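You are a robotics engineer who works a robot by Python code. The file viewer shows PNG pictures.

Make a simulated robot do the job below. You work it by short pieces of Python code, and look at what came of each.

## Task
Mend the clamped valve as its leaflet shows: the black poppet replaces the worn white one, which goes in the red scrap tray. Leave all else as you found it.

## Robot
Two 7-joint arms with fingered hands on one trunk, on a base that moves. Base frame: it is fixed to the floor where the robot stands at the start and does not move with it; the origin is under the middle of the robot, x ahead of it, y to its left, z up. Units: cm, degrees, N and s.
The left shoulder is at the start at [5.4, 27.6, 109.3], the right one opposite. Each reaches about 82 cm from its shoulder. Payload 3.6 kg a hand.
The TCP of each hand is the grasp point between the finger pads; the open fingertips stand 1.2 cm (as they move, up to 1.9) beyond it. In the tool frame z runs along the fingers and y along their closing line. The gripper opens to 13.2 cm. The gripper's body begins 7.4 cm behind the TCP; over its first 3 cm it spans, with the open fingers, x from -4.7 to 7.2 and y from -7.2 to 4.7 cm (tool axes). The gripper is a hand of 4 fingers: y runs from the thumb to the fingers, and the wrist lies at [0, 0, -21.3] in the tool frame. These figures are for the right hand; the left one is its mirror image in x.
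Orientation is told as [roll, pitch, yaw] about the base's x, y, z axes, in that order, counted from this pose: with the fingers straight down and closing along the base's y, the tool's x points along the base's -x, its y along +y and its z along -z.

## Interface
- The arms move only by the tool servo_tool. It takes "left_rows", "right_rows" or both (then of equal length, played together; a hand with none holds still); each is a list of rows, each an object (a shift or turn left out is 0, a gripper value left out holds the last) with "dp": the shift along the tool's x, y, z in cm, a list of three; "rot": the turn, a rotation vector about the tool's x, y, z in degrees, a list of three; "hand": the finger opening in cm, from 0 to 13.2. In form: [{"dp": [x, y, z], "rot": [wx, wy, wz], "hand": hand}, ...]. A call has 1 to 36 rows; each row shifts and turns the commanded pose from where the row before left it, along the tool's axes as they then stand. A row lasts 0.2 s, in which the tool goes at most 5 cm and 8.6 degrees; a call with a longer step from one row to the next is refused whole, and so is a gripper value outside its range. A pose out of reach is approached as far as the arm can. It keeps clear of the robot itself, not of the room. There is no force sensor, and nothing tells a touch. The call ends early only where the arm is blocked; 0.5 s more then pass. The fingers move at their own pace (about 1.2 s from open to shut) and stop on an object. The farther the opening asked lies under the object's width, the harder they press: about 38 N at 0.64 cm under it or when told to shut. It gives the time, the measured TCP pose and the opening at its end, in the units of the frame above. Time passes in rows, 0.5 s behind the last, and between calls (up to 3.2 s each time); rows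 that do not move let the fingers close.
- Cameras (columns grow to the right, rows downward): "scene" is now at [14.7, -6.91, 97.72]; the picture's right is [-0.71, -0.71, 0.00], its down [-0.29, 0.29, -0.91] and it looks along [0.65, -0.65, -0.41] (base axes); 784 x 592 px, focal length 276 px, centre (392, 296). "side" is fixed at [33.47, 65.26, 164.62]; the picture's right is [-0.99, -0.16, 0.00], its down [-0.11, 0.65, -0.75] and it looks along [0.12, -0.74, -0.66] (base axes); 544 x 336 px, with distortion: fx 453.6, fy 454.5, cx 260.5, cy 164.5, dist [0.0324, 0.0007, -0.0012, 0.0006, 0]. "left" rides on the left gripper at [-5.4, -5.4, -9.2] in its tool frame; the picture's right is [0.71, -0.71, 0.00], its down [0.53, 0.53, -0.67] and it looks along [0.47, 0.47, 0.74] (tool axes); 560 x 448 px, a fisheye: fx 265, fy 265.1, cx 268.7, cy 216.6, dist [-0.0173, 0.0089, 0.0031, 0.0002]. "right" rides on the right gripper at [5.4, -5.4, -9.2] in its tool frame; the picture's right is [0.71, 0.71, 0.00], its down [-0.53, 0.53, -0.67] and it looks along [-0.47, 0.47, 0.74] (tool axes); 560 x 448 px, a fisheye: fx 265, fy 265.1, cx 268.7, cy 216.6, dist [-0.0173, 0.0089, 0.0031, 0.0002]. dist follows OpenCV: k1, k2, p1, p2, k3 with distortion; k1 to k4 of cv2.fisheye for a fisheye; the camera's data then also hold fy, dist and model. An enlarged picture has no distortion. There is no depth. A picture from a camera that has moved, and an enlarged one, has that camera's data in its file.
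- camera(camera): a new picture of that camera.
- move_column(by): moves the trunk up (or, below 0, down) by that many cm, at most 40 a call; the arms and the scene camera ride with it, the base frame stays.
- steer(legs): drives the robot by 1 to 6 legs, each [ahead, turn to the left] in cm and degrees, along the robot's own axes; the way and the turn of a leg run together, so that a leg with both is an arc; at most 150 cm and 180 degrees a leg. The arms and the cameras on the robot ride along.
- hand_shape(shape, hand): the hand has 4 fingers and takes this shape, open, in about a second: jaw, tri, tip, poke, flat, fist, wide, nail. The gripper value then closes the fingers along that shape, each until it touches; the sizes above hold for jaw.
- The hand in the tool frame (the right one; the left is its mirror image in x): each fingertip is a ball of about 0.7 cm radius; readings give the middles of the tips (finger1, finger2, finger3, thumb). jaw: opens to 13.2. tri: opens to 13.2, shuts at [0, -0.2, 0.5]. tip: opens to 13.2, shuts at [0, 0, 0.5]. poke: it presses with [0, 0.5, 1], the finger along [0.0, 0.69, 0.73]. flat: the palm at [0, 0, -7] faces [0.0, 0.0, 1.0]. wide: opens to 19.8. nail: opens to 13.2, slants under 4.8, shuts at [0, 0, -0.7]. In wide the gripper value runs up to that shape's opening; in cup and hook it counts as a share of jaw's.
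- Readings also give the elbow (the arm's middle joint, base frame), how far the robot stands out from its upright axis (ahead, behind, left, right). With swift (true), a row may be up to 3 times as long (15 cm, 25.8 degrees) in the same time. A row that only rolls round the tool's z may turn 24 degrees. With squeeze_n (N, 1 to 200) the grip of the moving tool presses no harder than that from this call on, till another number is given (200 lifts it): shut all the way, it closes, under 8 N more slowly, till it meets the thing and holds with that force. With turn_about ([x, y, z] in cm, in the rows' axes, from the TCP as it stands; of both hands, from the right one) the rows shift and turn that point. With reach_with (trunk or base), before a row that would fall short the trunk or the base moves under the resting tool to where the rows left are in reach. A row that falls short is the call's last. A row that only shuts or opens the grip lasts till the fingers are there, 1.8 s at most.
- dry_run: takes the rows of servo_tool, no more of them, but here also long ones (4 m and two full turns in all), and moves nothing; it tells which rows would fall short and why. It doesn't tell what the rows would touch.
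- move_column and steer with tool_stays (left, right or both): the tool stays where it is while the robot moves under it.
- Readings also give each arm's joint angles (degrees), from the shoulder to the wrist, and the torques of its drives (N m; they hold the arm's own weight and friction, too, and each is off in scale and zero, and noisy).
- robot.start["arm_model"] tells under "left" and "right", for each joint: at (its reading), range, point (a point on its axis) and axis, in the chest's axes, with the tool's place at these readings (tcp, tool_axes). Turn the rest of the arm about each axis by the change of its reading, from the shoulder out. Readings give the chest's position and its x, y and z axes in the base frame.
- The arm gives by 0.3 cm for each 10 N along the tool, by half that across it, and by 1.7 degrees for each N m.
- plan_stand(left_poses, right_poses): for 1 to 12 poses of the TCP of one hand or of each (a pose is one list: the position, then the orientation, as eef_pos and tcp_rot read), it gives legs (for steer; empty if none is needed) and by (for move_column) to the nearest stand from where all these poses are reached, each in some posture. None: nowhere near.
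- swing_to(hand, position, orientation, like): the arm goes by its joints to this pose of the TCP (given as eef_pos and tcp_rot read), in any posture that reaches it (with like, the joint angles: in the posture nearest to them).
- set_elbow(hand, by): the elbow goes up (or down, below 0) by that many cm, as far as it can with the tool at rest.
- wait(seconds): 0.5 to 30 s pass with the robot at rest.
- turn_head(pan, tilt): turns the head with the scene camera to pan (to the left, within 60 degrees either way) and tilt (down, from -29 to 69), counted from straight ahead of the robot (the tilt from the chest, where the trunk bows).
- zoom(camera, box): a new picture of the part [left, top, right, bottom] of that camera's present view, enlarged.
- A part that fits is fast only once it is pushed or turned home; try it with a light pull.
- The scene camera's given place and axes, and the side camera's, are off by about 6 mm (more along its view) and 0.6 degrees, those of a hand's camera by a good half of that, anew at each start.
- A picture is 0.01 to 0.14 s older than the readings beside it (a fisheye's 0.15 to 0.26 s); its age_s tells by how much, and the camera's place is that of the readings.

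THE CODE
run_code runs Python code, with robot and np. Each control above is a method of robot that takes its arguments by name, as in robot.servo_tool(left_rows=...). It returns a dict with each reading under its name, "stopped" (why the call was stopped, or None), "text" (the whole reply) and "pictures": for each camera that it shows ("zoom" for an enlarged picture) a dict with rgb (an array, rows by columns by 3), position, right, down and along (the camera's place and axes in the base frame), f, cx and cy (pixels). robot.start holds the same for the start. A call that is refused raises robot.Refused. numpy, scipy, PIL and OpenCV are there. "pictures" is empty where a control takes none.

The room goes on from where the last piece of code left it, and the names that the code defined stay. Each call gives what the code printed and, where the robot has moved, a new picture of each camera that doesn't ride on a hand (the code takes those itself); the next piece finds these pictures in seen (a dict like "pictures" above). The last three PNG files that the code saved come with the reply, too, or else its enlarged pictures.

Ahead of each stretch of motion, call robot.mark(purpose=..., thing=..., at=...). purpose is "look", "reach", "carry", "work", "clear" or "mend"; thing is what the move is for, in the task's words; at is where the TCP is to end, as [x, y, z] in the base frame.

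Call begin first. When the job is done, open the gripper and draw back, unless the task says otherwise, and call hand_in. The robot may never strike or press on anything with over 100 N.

Request:
begin()

```text
The code runs in /workdir/runs/start0.
time_s: 0.0
left_eef_pos: [35.16, -4.57, 94.53]
left_tcp_rot: [0.0, 0.0, 0.0]
left_opening: 13.2
left_shape: jaw
left_fingertips: [[-7.3, -0.02, 0.56], [0.03, 7.39, 0.52], [7.31, 0.03, 0.44], [-0.02, -7.29, 0.51]]
left_joint angles: [95.4, 17.1, -62.3, 96.7, -87.2, 100.2, 8.8]
left_joint torques: [13.32, 3.67, 6.74, 0.39, 0.06, 0.2, 0.1]
left_elbow: [36.17, 23.72, 110.43]
right_eef_pos: [28.12, -30.96, 98.67]
right_tcp_rot: [0.0, 0.1, -0.1]
right_opening: 13.16
right_shape: jaw
right_fingertips: [[7.29, -0.02, 0.47], [-0.03, 7.17, 0.53], [-7.19, -0.01, 0.47], [-0.01, -7.31, 0.46]]
right_joint angles: [54.5, 80.8, -17.0, 139.8, -65.7, 109.4, 165.2]
right_joint torques: [10.26, 5.15, 2.27, -1.41, 0.0, 0.22, 0.01]
right_elbow: [18.99, -56.05, 109.52]
trunk travel left (down, up): [-35.0, 32.6]
robot x, y, heading: [0.47, -0.19, -0.1]
stands out: [43.2, 25.0, 34.4, 63.0]
chest position: [1.36, -0.03, 107.24]
chest axes: [[0.998, 0.0, -0.0634], [0.0, 1.0, 0.0001], [0.0634, -0.0001, 0.998]]
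head pan, tilt: [-45.0, 23.9]
at 0 s; pictures: scene, side
```

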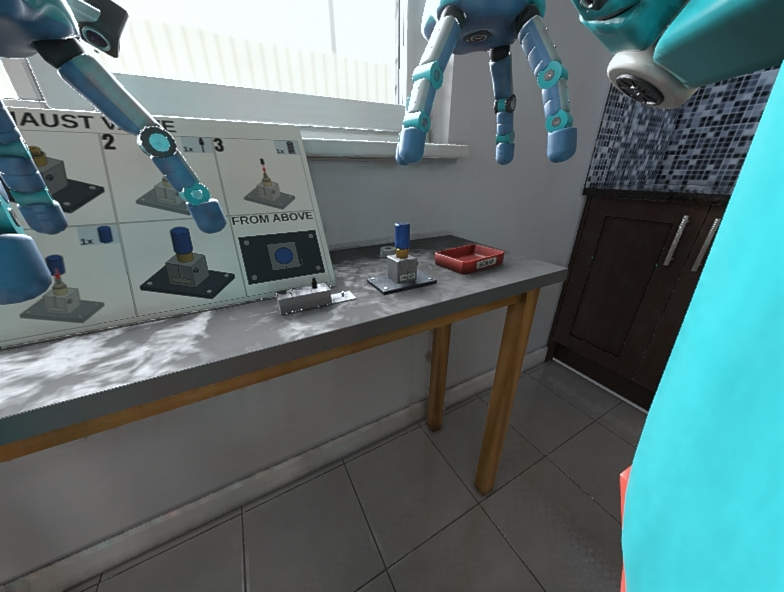

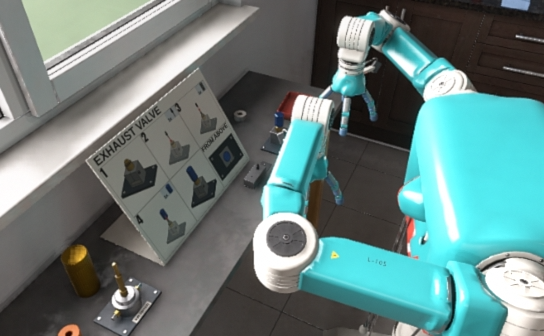

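```python
from PIL import Image
import json
def save(p,name):
    Image.fromarray(p['rgb']).save(name)
r=robot.zoom(camera='scene',box=[0,100,340,350]); save(r['pictures']['zoom'],'a.png'); print(r['text'])
r=robot.zoom(camera='scene',box=[260,200,520,330]); save(r['pictures']['zoom'],'b.png')
r=robot.zoom(camera='side',box=[70,55,270,275]); save(r['pictures']['zoom'],'c.png')
print(robot.start['arm_model'])
print(robot.start.keys())
```

```text
2.31 times; it has an f, cx and cy of its own
{'left': {'at': [95.4, 17.13, -62.34, 96.7, -87.2, 100.23, 8.78], 'range': [[-66.0, 170.0], [-23.0, 147.0], [-147.0, 147.0], [2.0, 144.0], [-164.0, 164.0], [-115.0, 115.0], [-172.0, 172.0]], 'point': [[1.9, 21.46, 0.14], [3.9, 27.62, 2.25], [13.22, 27.35, 3.09], [34.83, 23.85, 5.59], [36.22, 14.47, 7.46], [33.07, -4.58, 10.75], [33.42, -4.58, 5.26]], 'axis': [[0.0002, -0.9554, -0.2955], [-0.095, -0.2942, 0.951], [-0.9955, 0.0288, -0.0905], [0.0837, -0.1829, -0.9796], [0.1607, 0.9726, -0.1678], [0.9864, -0.1521, 0.0629], [-0.0637, 0.0001, 0.998]], 'slides': [False, False, False, False, False, False, False], 'tcp': [34.42, -4.58, -10.49], 'tool_axes': [[-0.998, -0.0005, -0.0637], [-0.0005, 1.0, -0.0001], [0.0637, -0.0001, -0.998]]}, 'right': {'at': [54.52, 80.82, -17.02, 139.79, -65.73, 109.45, 165.17], 'range': [[-66.0, 170.0], [-23.0, 147.0], [-147.0, 147.0], [2.0, 144.0], [-164.0, 164.0], [-115.0, 115.0], [-172.0, 172.0]], 'point': [[1.9, -21.45, 0.15], [3.54, -28.01, 0.95], [6.92, -36.73, 1.13], [17.06, -56.19, 3.18], [21.48, -48.85, 7.67], [25.78, -31.0, 14.47], [26.13, -31.0, 8.98]], 'axis': [[-0.0002, -0.9553, 0.2956], [-0.5797, -0.2407, -0.7785], [0.3617, -0.9321, 0.0189], [-0.5285, -0.1883, 0.8278], [0.2196, 0.9116, 0.3475], [-0.9648, 0.2558, -0.0613], [0.0634, -0.0001, -0.998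]], 'slides': [False, False, False, False, False, False, False], 'tcp': [27.13, -31.0, -6.77], 'tool_axes': [[-0.998, -0.0001, -0.0634], [-0.0001, 1.0, -0.0001], [0.0634, -0.0001, -0.998]]}}
dict_keys(['stopped', 'text', 'time_s', 'left_eef_pos', 'left_tcp_rot', 'left_opening', 'left_shape', 'left_fingertips', 'left_joint angles', 'left_joint torques', 'left_elbow', 'right_eef_pos', 'right_tcp_rot', 'right_opening', 'right_shape', 'right_fingertips', 'right_joint angles', 'right_joint torques', 'right_elbow', 'trunk travel left (down, up)', 'robot x, y, heading', 'stands out', 'chest position', 'chest axes', 'head pan, tilt', 'pictures', 'arm_model'])
at 0 s; pictures: a.png, b.png, c.png
```

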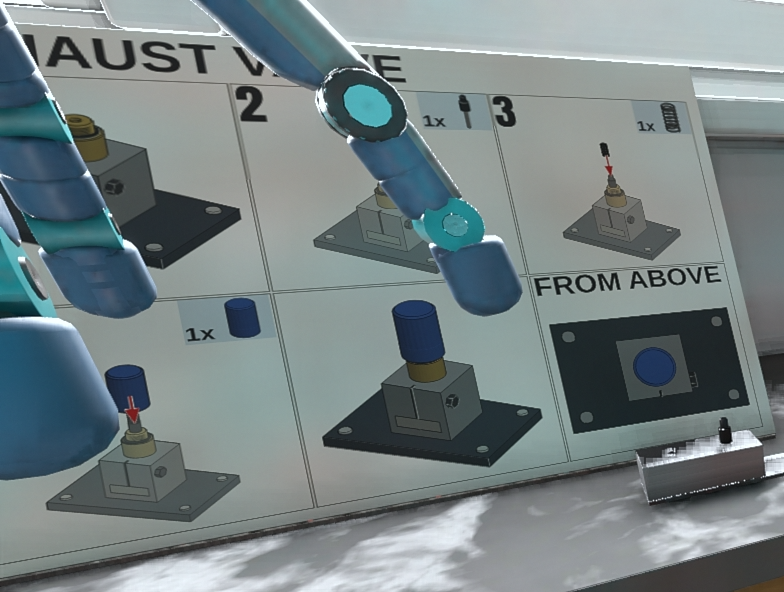

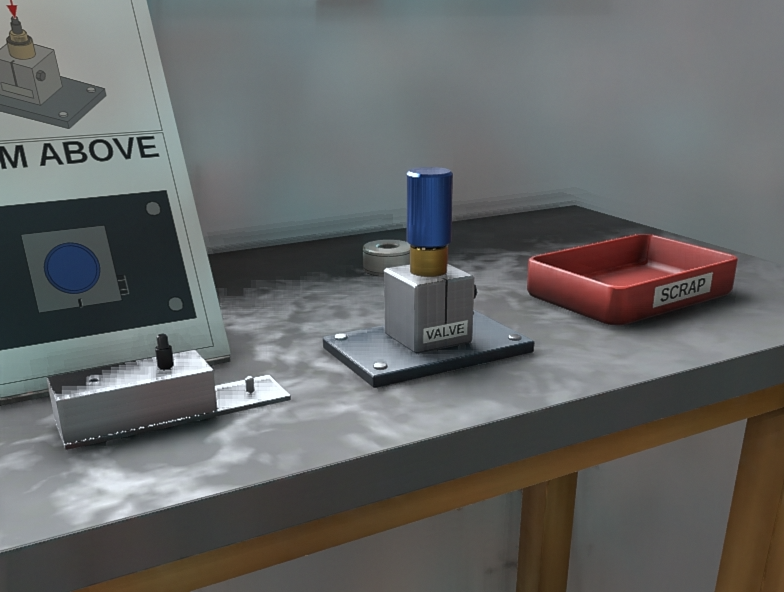

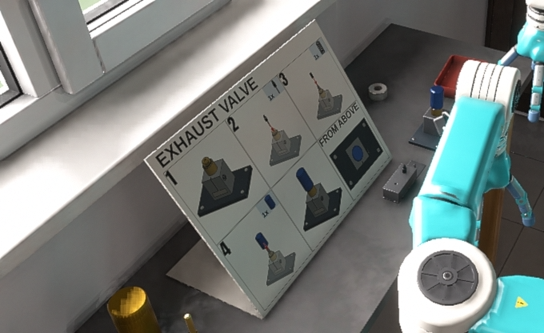

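```python
r=robot.zoom(camera='scene',box=[265,255,375,330]); save(r['pictures']['zoom'],'a.png'); print(r['text'])
r=robot.zoom(camera='scene',box=[350,205,460,305]); save(r['pictures']['zoom'],'b.png')
r=robot.zoom(camera='scene',box=[200,125,330,225]); save(r['pictures']['zoom'],'c.png')
```

```text
7.13 times; it has an f, cx and cy of its own
at 0 s; pictures: a.png, b.png, c.png
```

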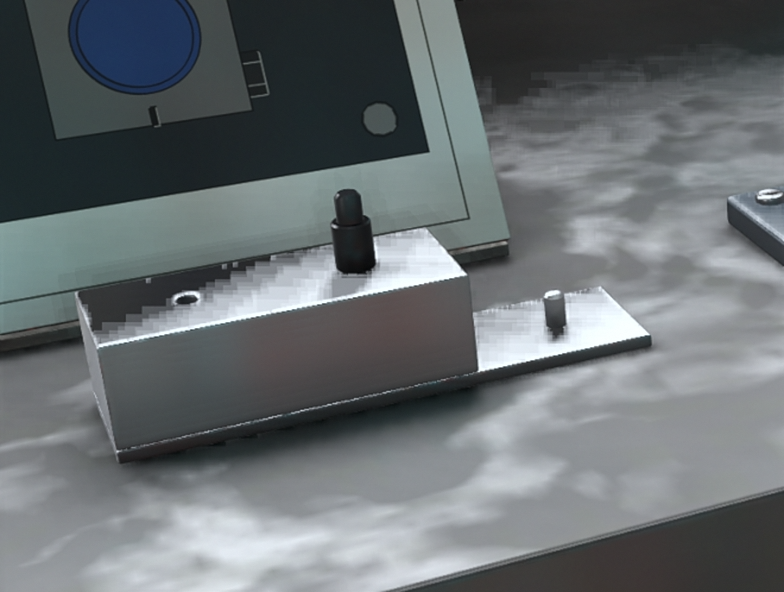

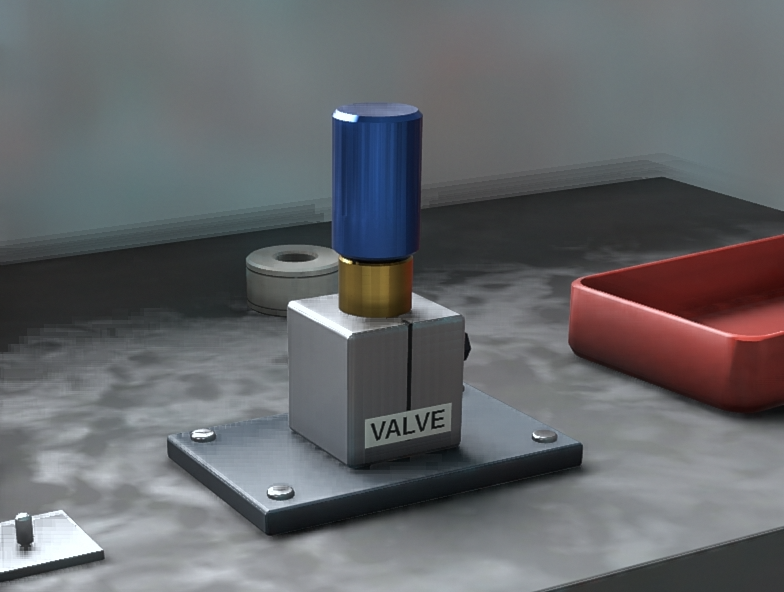

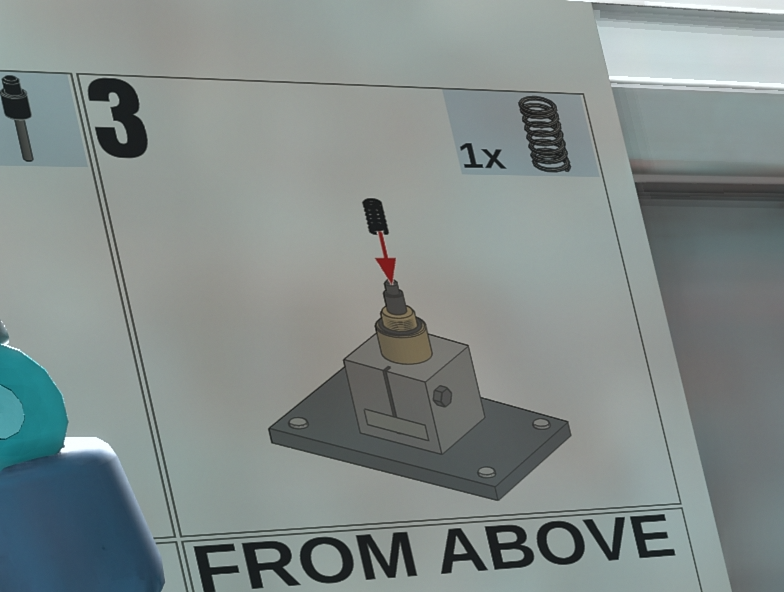

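```python
r=robot.camera(camera='left'); L0=r['pictures']['left']; save(L0,'a.png'); print(r['text'])
r=robot.camera(camera='right'); R0=r['pictures']['right']; save(R0,'b.png'); print(r['text'])
print({k:v for k,v in R0.items() if k!='rgb'})
r=robot.zoom(camera='side',box=[40,220,200,336]); save(r['pictures']['zoom'],'c.png')
```

```text
taken
taken
{'position': array([ 22.76, -36.4 , 107.77]), 'right': array([-0.7081,  0.7061,  0.0011]), 'down': array([0.5268, 0.5273, 0.6667]), 'along': array([ 0.4702,  0.4726, -0.7454]), 'f': 265.0, 'cx': 268.7, 'cy': 216.6, 'fy': 265.1, 'dist': array([-0.0173,  0.0089,  0.0031,  0.0002]), 'model': 'fisheye', 'age_s': 0.183}
at 0 s; pictures: a.png, b.png, c.png
```

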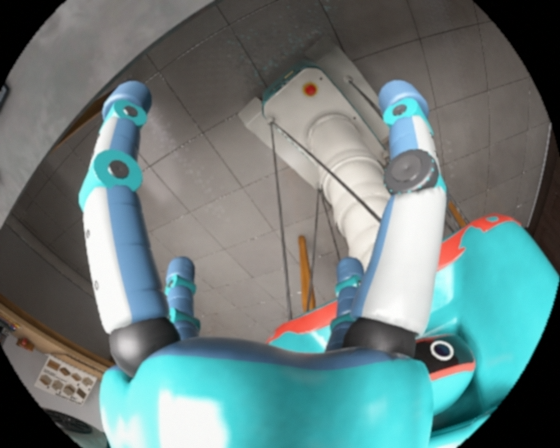

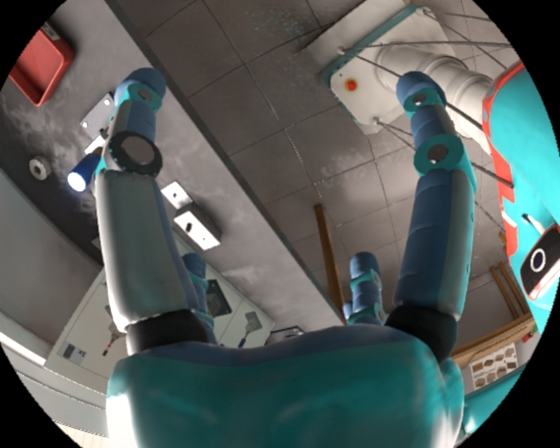

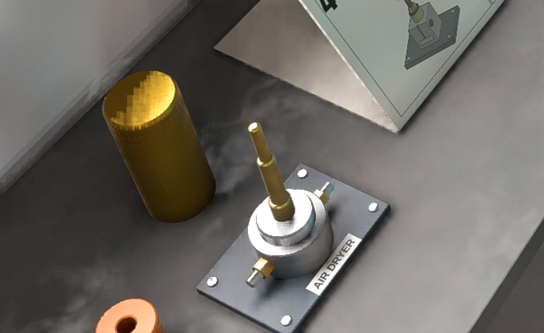

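```python
r=robot.zoom(camera='scene',box=[10,220,130,330]); save(r['pictures']['zoom'],'a.png'); print(r['text'])
r=robot.zoom(camera='side',box=[85,70,245,270]); save(r['pictures']['zoom'],'b.png')
r=robot.zoom(camera='side',box=[110,135,210,255]); save(r['pictures']['zoom'],'c.png')
```

```text
5.38 times; it has an f, cx and cy of its own
at 0 s; pictures: a.png, b.png, c.png
```

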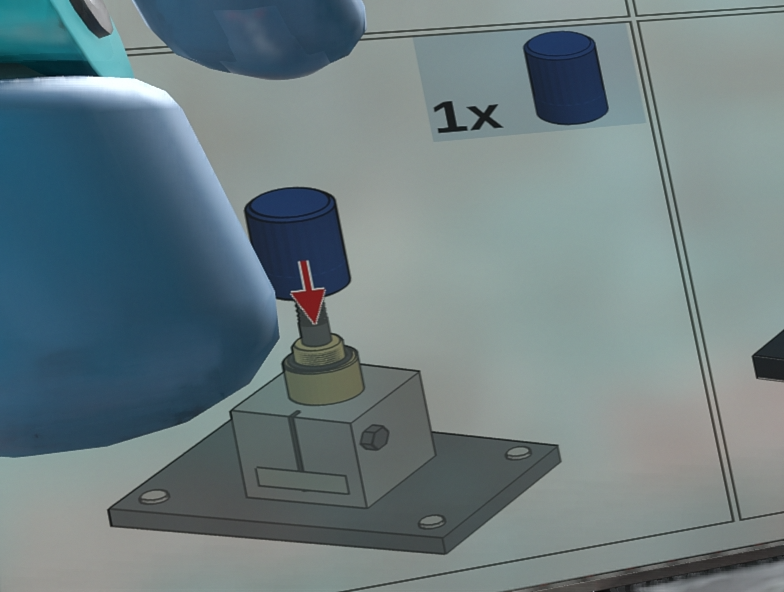

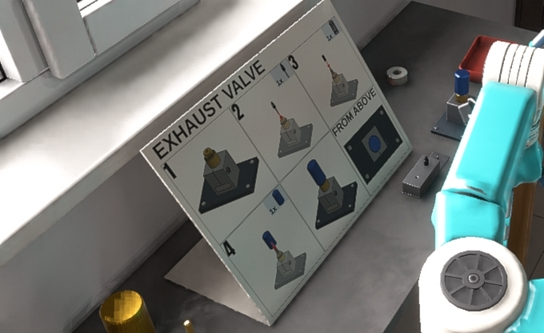

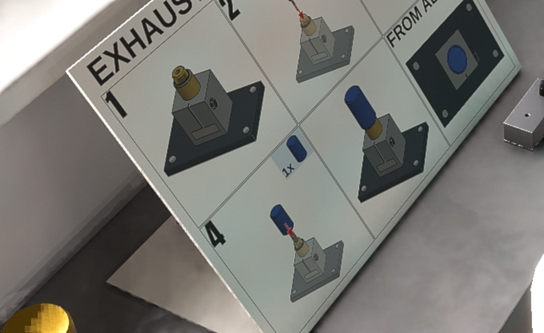

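```python
r=robot.zoom(camera='side',box=[150,100,220,170]); save(r['pictures']['zoom'],'a.png'); print(r['text'])
r=robot.zoom(camera='side',box=[150,180,210,250]); save(r['pictures']['zoom'],'b.png')
r=robot.zoom(camera='scene',box=[10,135,110,215]); save(r['pictures']['zoom'],'c.png')
```

```text
4.77 times; it has an f, cx and cy of its own
at 0 s; pictures: a.png, b.png, c.png
```

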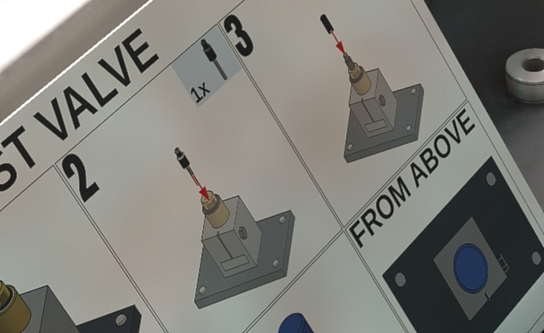

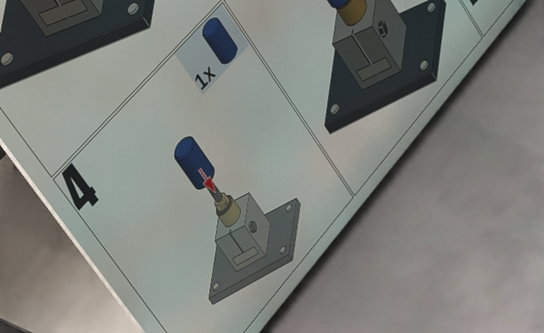

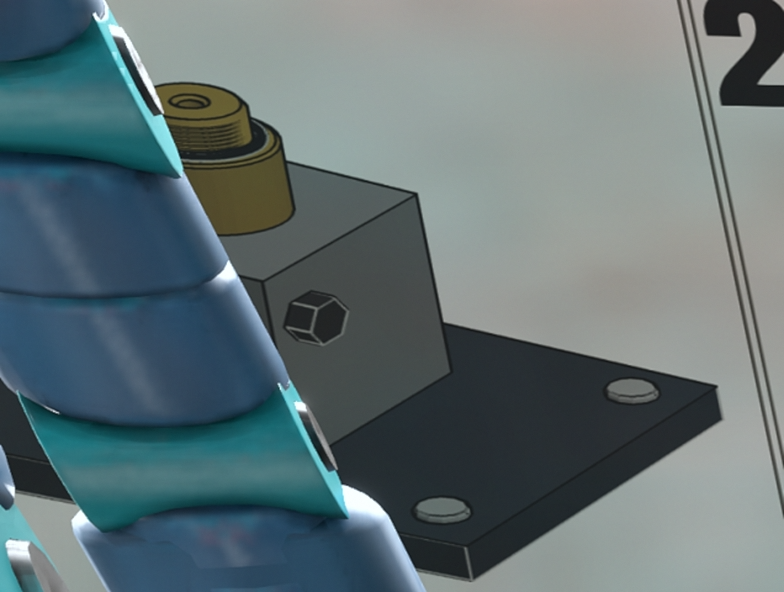

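```python
import cv2
from scipy.spatial.transform import Rotation as Rot
np.set_printoptions(precision=2,suppress=True,linewidth=150)
def ray(p,u,v):
    f=p['f']; fy=p.get('fy',f)
    K=np.array([[f,0,p['cx']],[0,fy,p['cy']],[0,0,1.]])
    pt=np.array([[[u,v]]],float)
    if p.get('model')=='fisheye':
        xy=cv2.fisheye.undistortPoints(pt,K,np.array(p['dist'],float))[0,0]
    elif 'dist' in p and p['dist'] is not None:
        xy=cv2.undistortPoints(pt,K,np.array(p['dist'],float))[0,0]
    else:
        xy=[(u-p['cx'])/f,(v-p['cy'])/fy]
    d=xy[0]*np.array(p['right'])+xy[1]*np.array(p['down'])+np.array(p['along'])
    return np.array(p['position'],float),d/np.linalg.norm(d)
def proj(p,X):
    X=np.atleast_2d(np.array(X,float))-p['position']
    c=np.stack([X@p['right'],X@p['down'],X@p['along']],1)
    f=p['f']; fy=p.get('fy',f)
    K=np.array([[f,0,p['cx']],[0,fy,p['cy']],[0,0,1.]])
    if p.get('model')=='fisheye':
        return cv2.fisheye.projectPoints(c[None],np.zeros(3),np.zeros(3),K,np.array(p['dist'],float))[0][0]
    d=np.array(p['dist'],float) if p.get('dist') is not None else np.zeros(5)
    return cv2.projectPoints(c,np.zeros(3),np.zeros(3),K,d)[0][:,0]
def tri(*obs):
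    A=np.zeros((3,3));b=np.zeros(3);rs=[]
    for p,u,v in obs:
        o,d=ray(p,u,v);M=np.eye(3)-np.outer(d,d);A+=M;b+=M@o;rs.append((o,M))
    X=np.linalg.solve(A,b)
    return X,[round(float(np.linalg.norm(M@(X-o))),2) for o,M in rs]
def onz(p,u,v,z):
    o,d=ray(p,u,v);return o+d*(z-o[2])/d[2]
def zoom(cam,box,name=None):
    r=robot.zoom(camera=cam,box=[int(round(b)) for b in box]);p=r['pictures']['zoom']
    if name: save(p,name)
    return p
Zs=zoom('side',[230,95,310,195],'a.png')
Zr=zoom('right',[40,90,230,260],'b.png')
Zc=zoom('scene',[265,205,520,330],'c.png')
for p in (Zs,Zr,Zc): print({k:v for k,v in p.items() if k!='rgb'},p['rgb'].shape)
```

```text
{'position': array([ 33.47,  65.26, 164.62]), 'right': array([-0.99, -0.16,  0.  ]), 'down': array([-0.11,  0.65, -0.75]), 'along': array([ 0.12, -0.74, -0.66]), 'f': 1513.8, 'cx': 240.2, 'cy': 231.0, 'age_s': 0.093} (333, 544, 3)
{'position': array([ 22.76, -36.4 , 107.77]), 'right': array([-0.71,  0.71,  0.  ]), 'down': array([0.53, 0.53, 0.67]), 'along': array([ 0.47,  0.47, -0.75]), 'f': 470.9, 'cx': 629.8, 'cy': 400.6, 'age_s': 0.183} (560, 560, 3)
{'position': array([14.7 , -6.91, 97.72]), 'right': array([-0.71, -0.71,  0.  ]), 'down': array([-0.29,  0.29, -0.91]), 'along': array([ 0.65, -0.65, -0.41]), 'f': 849.9, 'cx': 390.5, 'cy': 383.6, 'age_s': 0.033} (592, 784, 3)
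at 0 s; pictures: a.png, b.png, c.png
```

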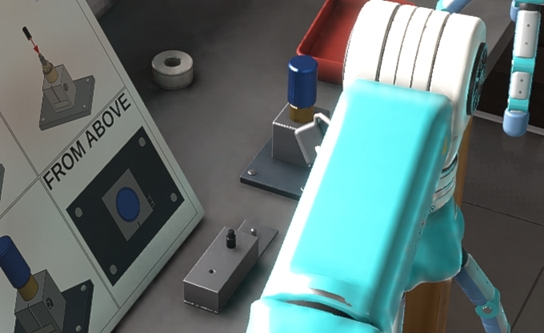

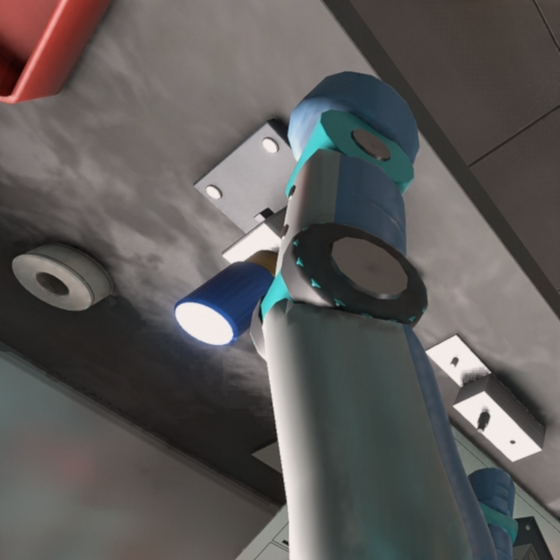

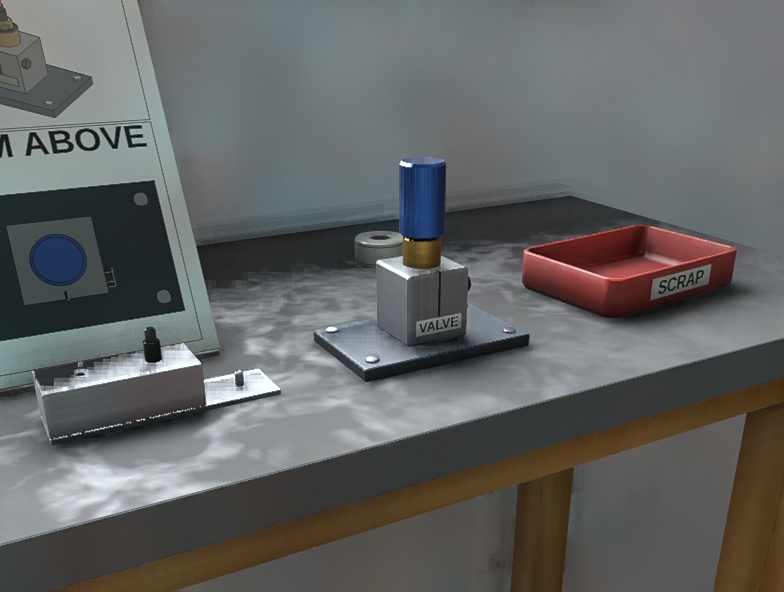

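```python
print('cap top',tri((Zs,302,62),(Zr,204,323),(Zc,423,160)))
print('cap top',tri((Zr,204,323),(Zc,423,160)))
print('cap top',tri((Zs,302,62),(Zc,423,160)))
print('poppet top',tri((Zs,231,231),(Zr,480,429),(Zc,150,328)))
print('peg top',tri((Zs,253,229),(Zr,452,364),(Zc,239,372)))
print('hole',tri((Zs,211.5,271.5),(Zr,512.5,441.5),(Zc,80,373)))
print('washer top',tri((Zs,172,62),(Zr,52,283),(Zc,381,237)))
print('screw',tri((Zs,253,172),(Zc,331,329)))
print('screw',tri((Zr,270,145),(Zc,509,330)))
print('holder plate corner',tri((Zr,456,334),(Zc,280,390)))
print('holder plate corner',tri((Zr,426,351),(Zc,260,369),(Zs,246,219)))
```

```text
cap top (array([ 45.56, -41.37,  89.63]), [0.16, 0.89, 0.99])
cap top (array([ 45.81, -41.52,  89.57]), [0.93, 0.93])
cap top (array([ 45.31, -39.96,  90.44]), [0.04, 0.04])
poppet top (array([ 49.13, -26.  ,  83.12]), [0.11, 0.78, 0.84])
peg top (array([ 47.95, -30.11,  79.97]), [0.14, 0.81, 0.88])
hole (array([ 50.14, -22.68,  81.5 ]), [0.09, 0.76, 0.8])
washer top (array([ 59.12, -51.44,  81.19]), [0.17, 0.92, 0.99])
screw (array([ 48.84, -36.28,  81.05]), [0.08, 0.08])
screw (array([ 41.82, -44.92,  80.18]), [0.92, 0.92])
holder plate corner (array([ 46.03, -31.27,  79.28]), [0.87, 0.87])
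holder plate corner (array([ 48.84, -32.04,  79.31]), [0.81, 0.86, 0.12])
at 0 s; pictures: none, as the robot has not moved
```

```python
def Rm(rot):
    return Rot.from_euler('xyz',rot,degrees=True).as_matrix()@np.diag([-1.,1,-1])
def tips(r,h='right'):
    return np.array(r[h+'_eef_pos'])+np.array(r[h+'_fingertips'])@Rm(r[h+'_tcp_rot']).T
S=robot.start
print(ray(R0,77,181)[1],ray(Zr,204,323)[1])
from PIL import ImageDraw
def overlay(p,pts,name,rad=None,col=(255,0,0)):
    im=Image.fromarray(p['rgb']);d=ImageDraw.Draw(im)
    pts=np.atleast_2d(pts)
    for X,(u,v) in zip(pts,proj(p,pts)):
        d.line([u-4,v,u+4,v],fill=col);d.line([u,v-4,u,v+4],fill=col)
        if rad:
            rr=p['f']*rad/((X-p['position'])@p['along']); d.ellipse([u-rr,v-rr,u+rr,v+rr],outline=col)
    im.save(name)
Zf=zoom('scene',[380,20,600,185]); overlay(Zf,tips(S),'a.png',0.7)
Zf2=zoom('right',[60,30,500,380]); overlay(Zf2,tips(S),'b.png',0.7)
Zf3=zoom('side',[290,60,400,220]); overlay(Zf3,np.vstack([tips(S),tips(S,'left')]),'c.png',0.7)
with np.printoptions(precision=4):
    for p in (Zs,Zr,Zc): print({k:v for k,v in p.items() if k!='rgb'},p['rgb'].shape)
```

```text
[ 0.75 -0.18 -0.63] [ 0.75 -0.19 -0.63]
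{'position': array([ 33.47,  65.26, 164.62]), 'right': array([-0.987 , -0.1606,  0.    ]), 'down': array([-0.1062,  0.6528, -0.7501]), 'along': array([ 0.1205, -0.7403, -0.6613]), 'f': 1513.8, 'cx': 240.2, 'cy': 231.0, 'age_s': 0.093} (333, 544, 3)
{'position': array([ 22.76, -36.4 , 107.77]), 'right': array([-0.7081,  0.7061,  0.0011]), 'down': array([0.5268, 0.5273, 0.6667]), 'along': array([ 0.4702,  0.4726, -0.7454]), 'f': 470.9, 'cx': 629.8, 'cy': 400.6, 'age_s': 0.183} (560, 560, 3)
{'position': array([14.7 , -6.91, 97.72]), 'right': array([-0.7073, -0.7069,  0.0006]), 'down': array([-0.2874,  0.2869, -0.9138]), 'along': array([ 0.6458, -0.6465, -0.4061]), 'f': 849.9, 'cx': 390.5, 'cy': 383.6, 'age_s': 0.033} (592, 784, 3)
at 0 s; pictures: a.png, b.png, c.png
```

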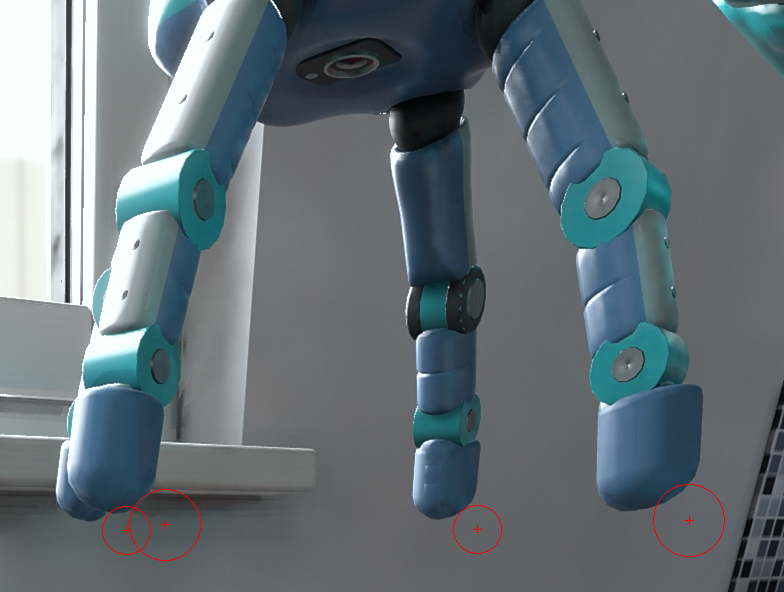

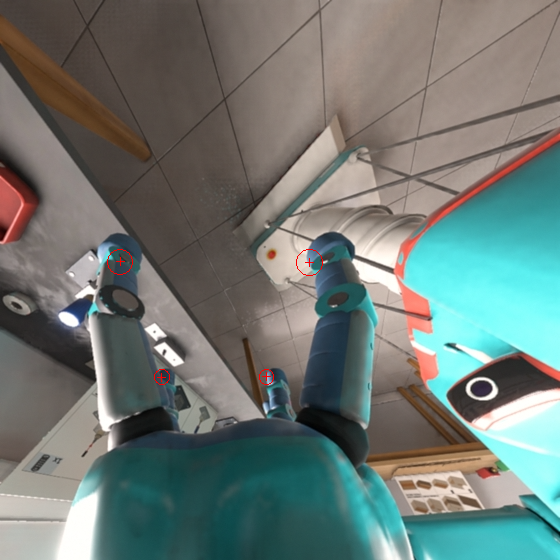

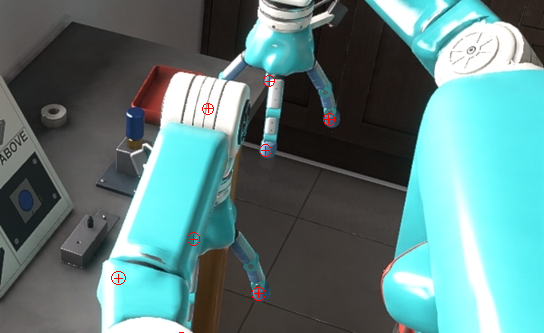

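```python
from scipy.optimize import least_squares
CAL={'scene':np.zeros(6),'side':np.zeros(6),'right':np.zeros(6)}
def corr(p,cam,c=None):
    c=CAL[cam] if c is None else c
    A=np.stack([p['right'],p['down'],p['along']],1).astype(float)
    U,_,Vt=np.linalg.svd(A);A=U@Vt
    q=dict(p);q['position']=np.array(p['position'],float)+A@c[:3]
    B=A@Rot.from_rotvec(c[3:],degrees=True).as_matrix()
    q['right'],q['down'],q['along']=B.T
    return q
OBS=[]  # (name, cam, pic, u, v, sigma_px)
KNOWN={} # name -> (X, sigma)
def add(name,cam,p,u,v,s=1.5): OBS.append((name,cam,{k:v_ for k,v_ in p.items() if k!='rgb'},u,v,s))
PTS={}
def ba(verbose=True,posesig=0.04):
    names=sorted({o[0] for o in OBS if o[0] in KNOWN or sum(1 for q in OBS if q[0]==o[0])>1})
    cams=list(CAL)
    x0=[CAL[c] for c in cams]
    for n in names:
        if n in KNOWN: x0.append(KNOWN[n][0])
        elif n in PTS: x0.append(PTS[n])
        else: x0.append(tri(*[(corr(o[2],o[1]),o[3],o[4]) for o in OBS if o[0]==n])[0])
    x0=np.concatenate(x0)
    obs=[o for o in OBS if o[0] in names]
    loc=[]
    for n,cam,p,u,v,s in obs:
        o,d=ray(p,u,v);A=np.stack([p['right'],p['down'],p['along']],1).astype(float)
        dl=np.linalg.solve(A,d);dl/=np.linalg.norm(dl)
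        U,_,Vt=np.linalg.svd(A)
        e1=np.cross([0,1,0],dl);e1/=np.linalg.norm(e1);e2=np.cross(dl,e1)
        loc.append((U@Vt,o,dl,e1,e2))
    pri={'scene':[.6,.6,.9,.6,.6,.6],'side':[.6,.6,.9,.6,.6,.6],'right':[.3,.3,.45,.35,.35,.35]}
    def f(x,raw=False):
        C={c:x[6*i:6*i+6] for i,c in enumerate(cams)};P=dict(zip(names,x[6*len(cams):].reshape(-1,3)))
        Rc={c:Rot.from_rotvec(C[c][3:],degrees=True).as_matrix() for c in cams}
        res=[];rw=[]
        for (n,cam,p,u,v,s),(A,o,dl,e1,e2) in zip(obs,loc):
            w=Rc[cam].T@(A.T@(P[n]-o)-C[cam][:3]);D=np.linalg.norm(w)
            e=np.array([w@e1,w@e2]);sg=np.hypot(s*D*dl[2]**1.5/p['f'],posesig)
            res+=list(e/sg);rw.append(e)
        if raw: return rw
        for c in cams: res+=list(C[c]/pri[c])
        for n in names:
            if n in KNOWN: res+=list((P[n]-KNOWN[n][0])/KNOWN[n][1])
        return np.array(res)
    s=least_squares(f,x0,loss='soft_l1',f_scale=2)
    for i,c in enumerate(cams): CAL[c]=s.x[6*i:6*i+6]
    PTS.update(dict(zip(names,s.x[6*len(cams):].reshape(-1,3))))
    cov=np.linalg.pinv(s.jac.T@s.jac);sd=np.sqrt(np.diag(cov))
    if verbose:
        for i,c in enumerate(cams): print(c,CAL[c],'sd',sd[6*i:6*i+6])
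        rw=f(s.x,True)
        for i,n in enumerate(names):
            print(n,PTS[n],'sd',sd[6*len(cams)+3*i:6*len(cams)+3*i+3],'res',[(o[1][:2],round(float(np.linalg.norm(e)),2)) for o,e in zip(obs,rw) if o[0]==n])
T=tips(S);TL=tips(S,'left')
for i in range(4): KNOWN['s_t%d'%i]=(T[i],0.1)
for i,(u,v) in enumerate([(645,474),(112,477),(86,496),(444,494)]): add('s_t%d'%i,'scene',Zf,u,v,4)
add('s_t0','side',Zf3,332,120,2);add('s_t1','side',Zf3,268,151,2)
for n,a,b,c in [('captop',(302,62),(204,323),(423,160)),('poptop',(231,231),(480,429),(150,328)),('pegtop',(253,229),(452,364),(239,372)),
  ('hole',(211.5,271.5),(512.5,441.5),(80,373)),('washer',(172,62),(52,283),(381,237)),('scr_bl',(253,172),None,(331,329)),('scr_fr',None,(270,145),(509,330)),
  ('hp_f',None,(456,334),(280,390)),('hp_b',(246,219),(426,351),(260,369))]:
    if a: add(n,'side',Zs,*a)
    if b: add(n,'right',Zr,*b)
    if c: add(n,'scene',Zc,*c)
ba()
```

```text
scene [ 0.9   0.64  0.12 -0.45  0.22  0.33] sd [0.19 0.2  0.23 0.36 0.33 0.35]
side [-0.02  0.02  0.49  0.05 -0.04 -0.1 ] sd [0.52 0.5  0.85 0.24 0.27 0.4 ]
right [-0.39  0.18  0.2  -0.04 -0.17  0.01] sd [0.27 0.2  0.28 0.29 0.32 0.28]
captop [ 45.68 -42.07  89.05] sd [0.27 0.33 0.21] res [('si', 0.01), ('ri', 0.03), ('sc', 0.04)]
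hole [ 50.29 -23.25  80.98] sd [0.32 0.26 0.26] res [('si', 0.03), ('ri', 0.03), ('sc', 0.02)]
hp_b [ 48.97 -32.64  78.7 ] sd [0.31 0.3  0.28] res [('si', 0.05), ('ri', 0.04), ('sc', 0.03)]
hp_f [ 46.12 -31.78  78.62] sd [0.3  0.29 0.28] res [('ri', 0.01), ('sc', 0.01)]
pegtop [ 48.09 -30.69  79.38] sd [0.3  0.28 0.27] res [('si', 0.01), ('ri', 0.01), ('sc', 0.01)]
poptop [ 49.26 -26.59  82.61] sd [0.3  0.26 0.24] res [('si', 0.04), ('ri', 0.02), ('sc', 0.02)]
s_t0 [ 20.79 -30.98  98.2 ] sd [0.09 0.1  0.08] res [('sc', 0.02), ('si', 0.11)]
s_t1 [ 28.16 -23.77  98.16] sd [0.09 0.09 0.08] res [('sc', 0.02), ('si', 0.09)]
s_t2 [ 35.34 -30.95  98.19] sd [0.09 0.09 0.08] res [('sc', 0.06)]
s_t3 [ 28.1  -38.28  98.21] sd [0.09 0.1  0.08] res [('sc', 0.02)]
scr_bl [ 49.28 -38.17  79.44] sd [0.34 0.38 0.31] res [('si', 0.04), ('sc', 0.02)]
scr_fr [ 41.95 -45.64  79.26] sd [0.27 0.37 0.29] res [('ri', 0.01), ('sc', 0.02)]
washer [ 59.41 -52.33  80.44] sd [0.44 0.48 0.36] res [('si', 0.05), ('ri', 0.03), ('sc', 0.02)]
at 0 s; pictures: none, as the robot has not moved
```

```python
cZ=corr(Zc,'scene');cS=corr(Zs,'side');cR=corr(Zr,'right')
def onvert(p,u,v,xy):
    o,d=ray(p,u,v);t=((np.array(xy[:2])-o[:2])@d[:2])/(d[:2]@d[:2]);return o+d*t
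Zv=zoom('scene',[350,205,460,305]);cV=corr(Zv,'scene')
ct=PTS['captop']
for n,u,v in [('cap top',377,110),('capL',333,180),('capR',421,180),('cap bottom L',335,251),('brass L',339,300),('brassR',412,300),('brass bottom',339,309)]:
    print(n,onvert(cV,u,v,ct))
print('plate corner',onz(cV,268,517,79.1),onvert(cV,268,534,onz(cV,268,517,79.1)))
Zh=zoom('scene',[265,255,375,330]);cH=corr(Zh,'scene');pt=PTS['poptop']
for n,u,v in [('top',347,191),('stubL',335,208),('stubR',361,208),('headtopL',331,222),('headtopR',372,220),('headbotL',335,266),('headbotR',375,264)]:
    print(n,onvert(cH,u,v,pt))
for n,u,v in [('pegtop',554,294),('pegL',544,310),('pegR',565,310),('pegbot',556,326)]:
    print(n,onvert(cH,u,v,PTS['pegtop']))
print('plate',onvert(cH,651,337,PTS['hp_f']),onvert(cH,651,345,PTS['hp_f']))
print('tray', tri((cS,297,52),(cZ,524,252)))
for u,v in [(524,252),(610,280),(736,250),(642,226)]: print(onz(cZ,u,v,81.0))
print('leaflet corner',tri((cS,205,216),(cZ,219,352)))
s0=corr(S['pictures']['scene'],'scene');sd0=corr(S['pictures']['side'],'side')
print('leaflet top',tri((s0,300,126),(sd0,198,67)))
print('table edge',[onz(s0,u,v,78.3) for u,v in [(568,268),(450,234),(0,418),(300,342)]])
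```

```text
cap top [ 45.72 -42.04  89.03]
capL [ 46.61 -41.18  87.06]
capR [ 44.75 -42.88  87.07]
cap bottom L [ 46.56 -41.22  84.99]
brass L [ 46.48 -41.31  83.52]
brassR [ 44.89 -42.76  83.54]
brass bottom [ 46.48 -41.31  83.25]
plate corner [ 43.78 -35.72  79.1 ] [ 43.78 -35.71  78.59]
top [ 49.26 -26.59  82.64]
stubL [ 49.39 -26.34  82.3 ]
stubR [ 49.14 -26.8   82.24]
headtopL [ 49.44 -26.24  82.  ]
headtopR [ 49.05 -26.97  81.95]
headbotL [ 49.46 -26.21  81.01]
headbotR [ 49.07 -26.92  80.95]
pegtop [ 48.09 -30.69  79.38]
pegL [ 48.23 -30.49  79.01]
pegR [ 47.97 -30.87  78.97]
pegbot [ 48.1  -30.68  78.59]
plate [ 46.09 -31.81  78.59] [ 46.1  -31.8   78.39]
tray (array([ 47.68, -54.76,  81.11]), [0.1, 0.1])
[ 47.79 -54.8   81.  ]
[ 40.08 -53.32  81.  ]
[ 37.49 -65.46  81.  ]
[ 45.68 -67.08  81.  ]
leaflet corner (array([ 52.58, -32.51,  78.69]), [0.0, 0.0])
leaflet top (array([ 66.97, -37.39, 104.56]), [0.07, 0.07])
table edge [array([ 26.58, -72.82,  78.3 ]), array([ 63.8 , -84.56,  78.3 ]), array([49.23,  3.69, 78.3 ]), array([ 41.6 , -19.56,  78.3 ])]
at 0 s; pictures: 023_zoom.png, 024_zoom.png
```

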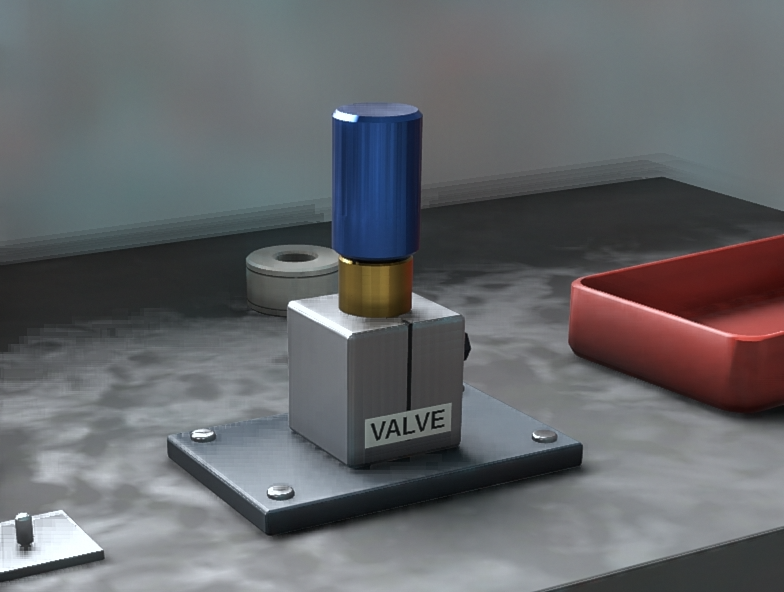

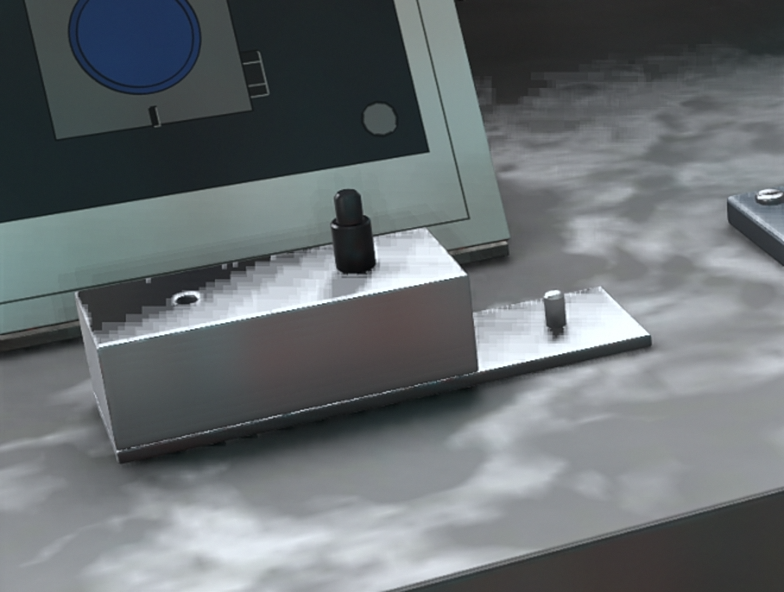

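```python
from scipy.interpolate import CubicSpline, PchipInterpolator
CMD={'p':np.array(S['right_eef_pos'],float),'R':Rm(S['right_tcp_rot']),'yaw':S['right_tcp_rot'][2],'hand':13.2}
LAST=S; LOG=[]
def show(r):
    print('t',r['time_s'],'stopped',r['stopped'],'pos',r['right_eef_pos'],'rot',r['right_tcp_rot'],'open',r['right_opening'])
    print(' tips',r['right_fingertips']);print(' q',r['right_joint angles'],'tau',r['right_joint torques'],'elbow',r['right_elbow'],'chest',r['chest position'])
    print(' cmd',CMD['p'],round(CMD['yaw'],1),'base',r['robot x, y, heading'])
def mkrows(poses):
    p,R=CMD['p'].copy(),CMD['R'].copy();rows=[]
    for P,yaw,h in poses:
        Rn=Rm([TILT[0],TILT[1],0]);Rn=Rot.from_euler('z',yaw,degrees=True).as_matrix()@Rn
        row={'dp':[float(x) for x in R.T@(np.array(P)-p)],'rot':[float(x) for x in Rot.from_matrix(R.T@Rn).as_rotvec(degrees=True)]}
        if h is not None: row['hand']=float(h)
        rows.append(row);p,R=np.array(P,float),Rn
    return rows,p,R
TILT=[0,0]
def play(poses,dry=False,**kw):
    global LAST
    rows,p,R=mkrows(poses)
    if dry:
        print(robot.dry_run(right_rows=rows)['text']);return
    r=robot.servo_tool(right_rows=rows,**kw)
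    CMD['p'],CMD['R'],CMD['yaw']=p,R,poses[-1][1]
    hs=[h for _,_,h in poses if h is not None]
    if hs: CMD['hand']=hs[-1]
    LAST=r;LOG.append({k:v for k,v in r.items() if k!='pictures'});show(r)
    if r['stopped']: print(r['text'])
    return r
def path(wps,n,yaw=None,hand=None,hspan=(0,1),ease=True,start=None):
    p0=CMD['p'] if start is None else np.array(start[0],float);y0=CMD['yaw'] if start is None else start[1]
    W=np.array([p0]+[np.array(w,float) for w in wps]);d=np.r_[0,np.cumsum(np.maximum(np.linalg.norm(np.diff(W,axis=0),axis=1),1e-6))]
    sp=PchipInterpolator(d/d[-1],W);yaw=y0 if yaw is None else yaw;out=[]
    for i in range(1,n+1):
        t=i/n;s=(0.5*t+0.5*(3*t*t-2*t**3)) if ease else t
        h=None
        if hand is not None and t>hspan[0]: h=CMD['hand']+(hand-CMD['hand'])*min(1,(t-hspan[0])/(hspan[1]-hspan[0]))
        out.append((sp(s),y0+(yaw-y0)*s,h))
    return out
P=path([[38,-37.3,96.5],[45.68,-42.07,92.5]],9,yaw=-25,hand=5.5)
play(P,dry=True)
robot.mark(purpose='reach',thing='blue cap of the valve',at=[45.68,-42.07,87.5])
r=play(P)
print(r['pictures'].keys())
R1=robot.camera(camera='right')['pictures']['right'];save(R1,'a.png');S1=r
```

```text
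every row is in reach
right fingertips at the last pose, as now bent (base frame): [[39.1, -39.1, 92.1], [48.7, -35.6, 92.1], [52.2, -45.1, 92.1], [42.6, -48.7, 92.1]]
t 2.9 stopped None pos [45.56, -42.23, 92.69] rot [0.1, 0.0, -24.8] open 5.53
 tips [[3.53, 0.0, 0.59], [-0.02, 3.54, 0.58], [-3.49, 0.05, 0.54], [-0.05, -3.47, 0.42]]
 q [58.8, 79.1, -40.1, 99.7, -87.9, 101.0, 148.5] tau [14.43, 6.86, 3.72, -0.17, 0.04, 0.25, 0.03] elbow [20.21, -55.49, 108.31] chest [1.4, -0.07, 106.99]
 cmd [ 45.68 -42.07  92.5 ] -25.0 base [0.47, -0.19, -0.1]
dict_keys([])
at 3 s; pictures: scene, side, a.png
```

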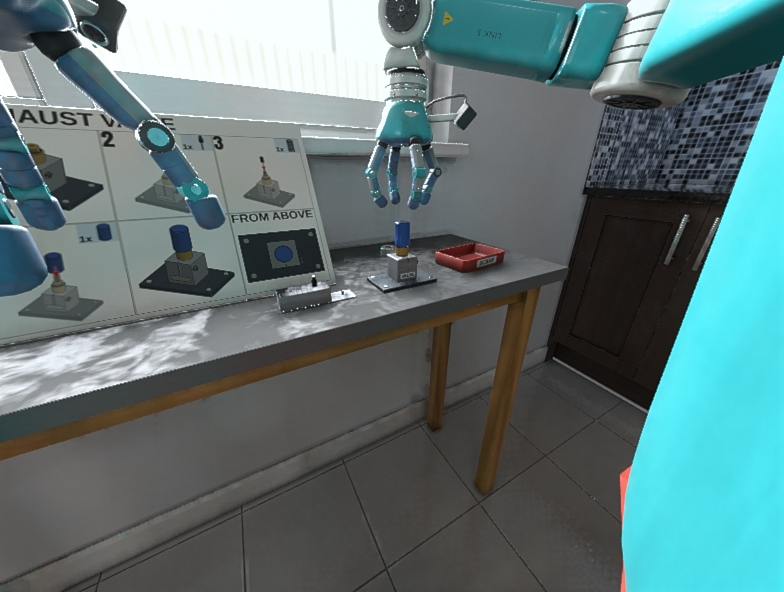

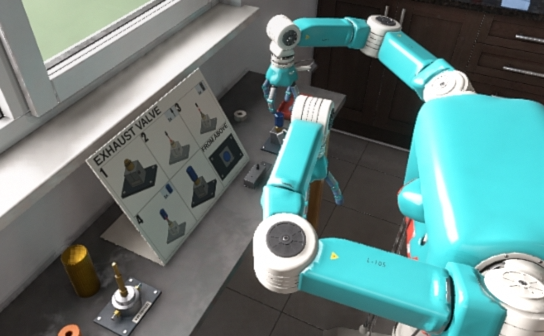

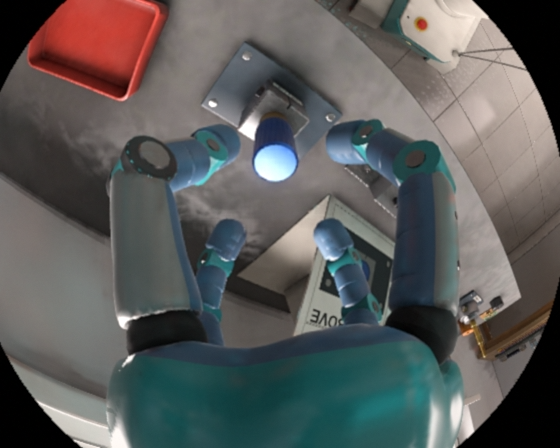

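```python
Z1r=zoom('right',[190,30,350,190],'a.png')
Z1c=zoom('scene',[350,170,460,300],'b.png')
print(Z1r['position'],Z1c['position'])
overlay(corr(Z1c,'scene'),np.vstack([tips(LAST),PTS['captop']]),'c.png',0.7)
```

```text
[ 38.38 -44.65 101.85] [14.71 -6.91 97.42]
at 3 s; pictures: a.png, b.png, c.png
```

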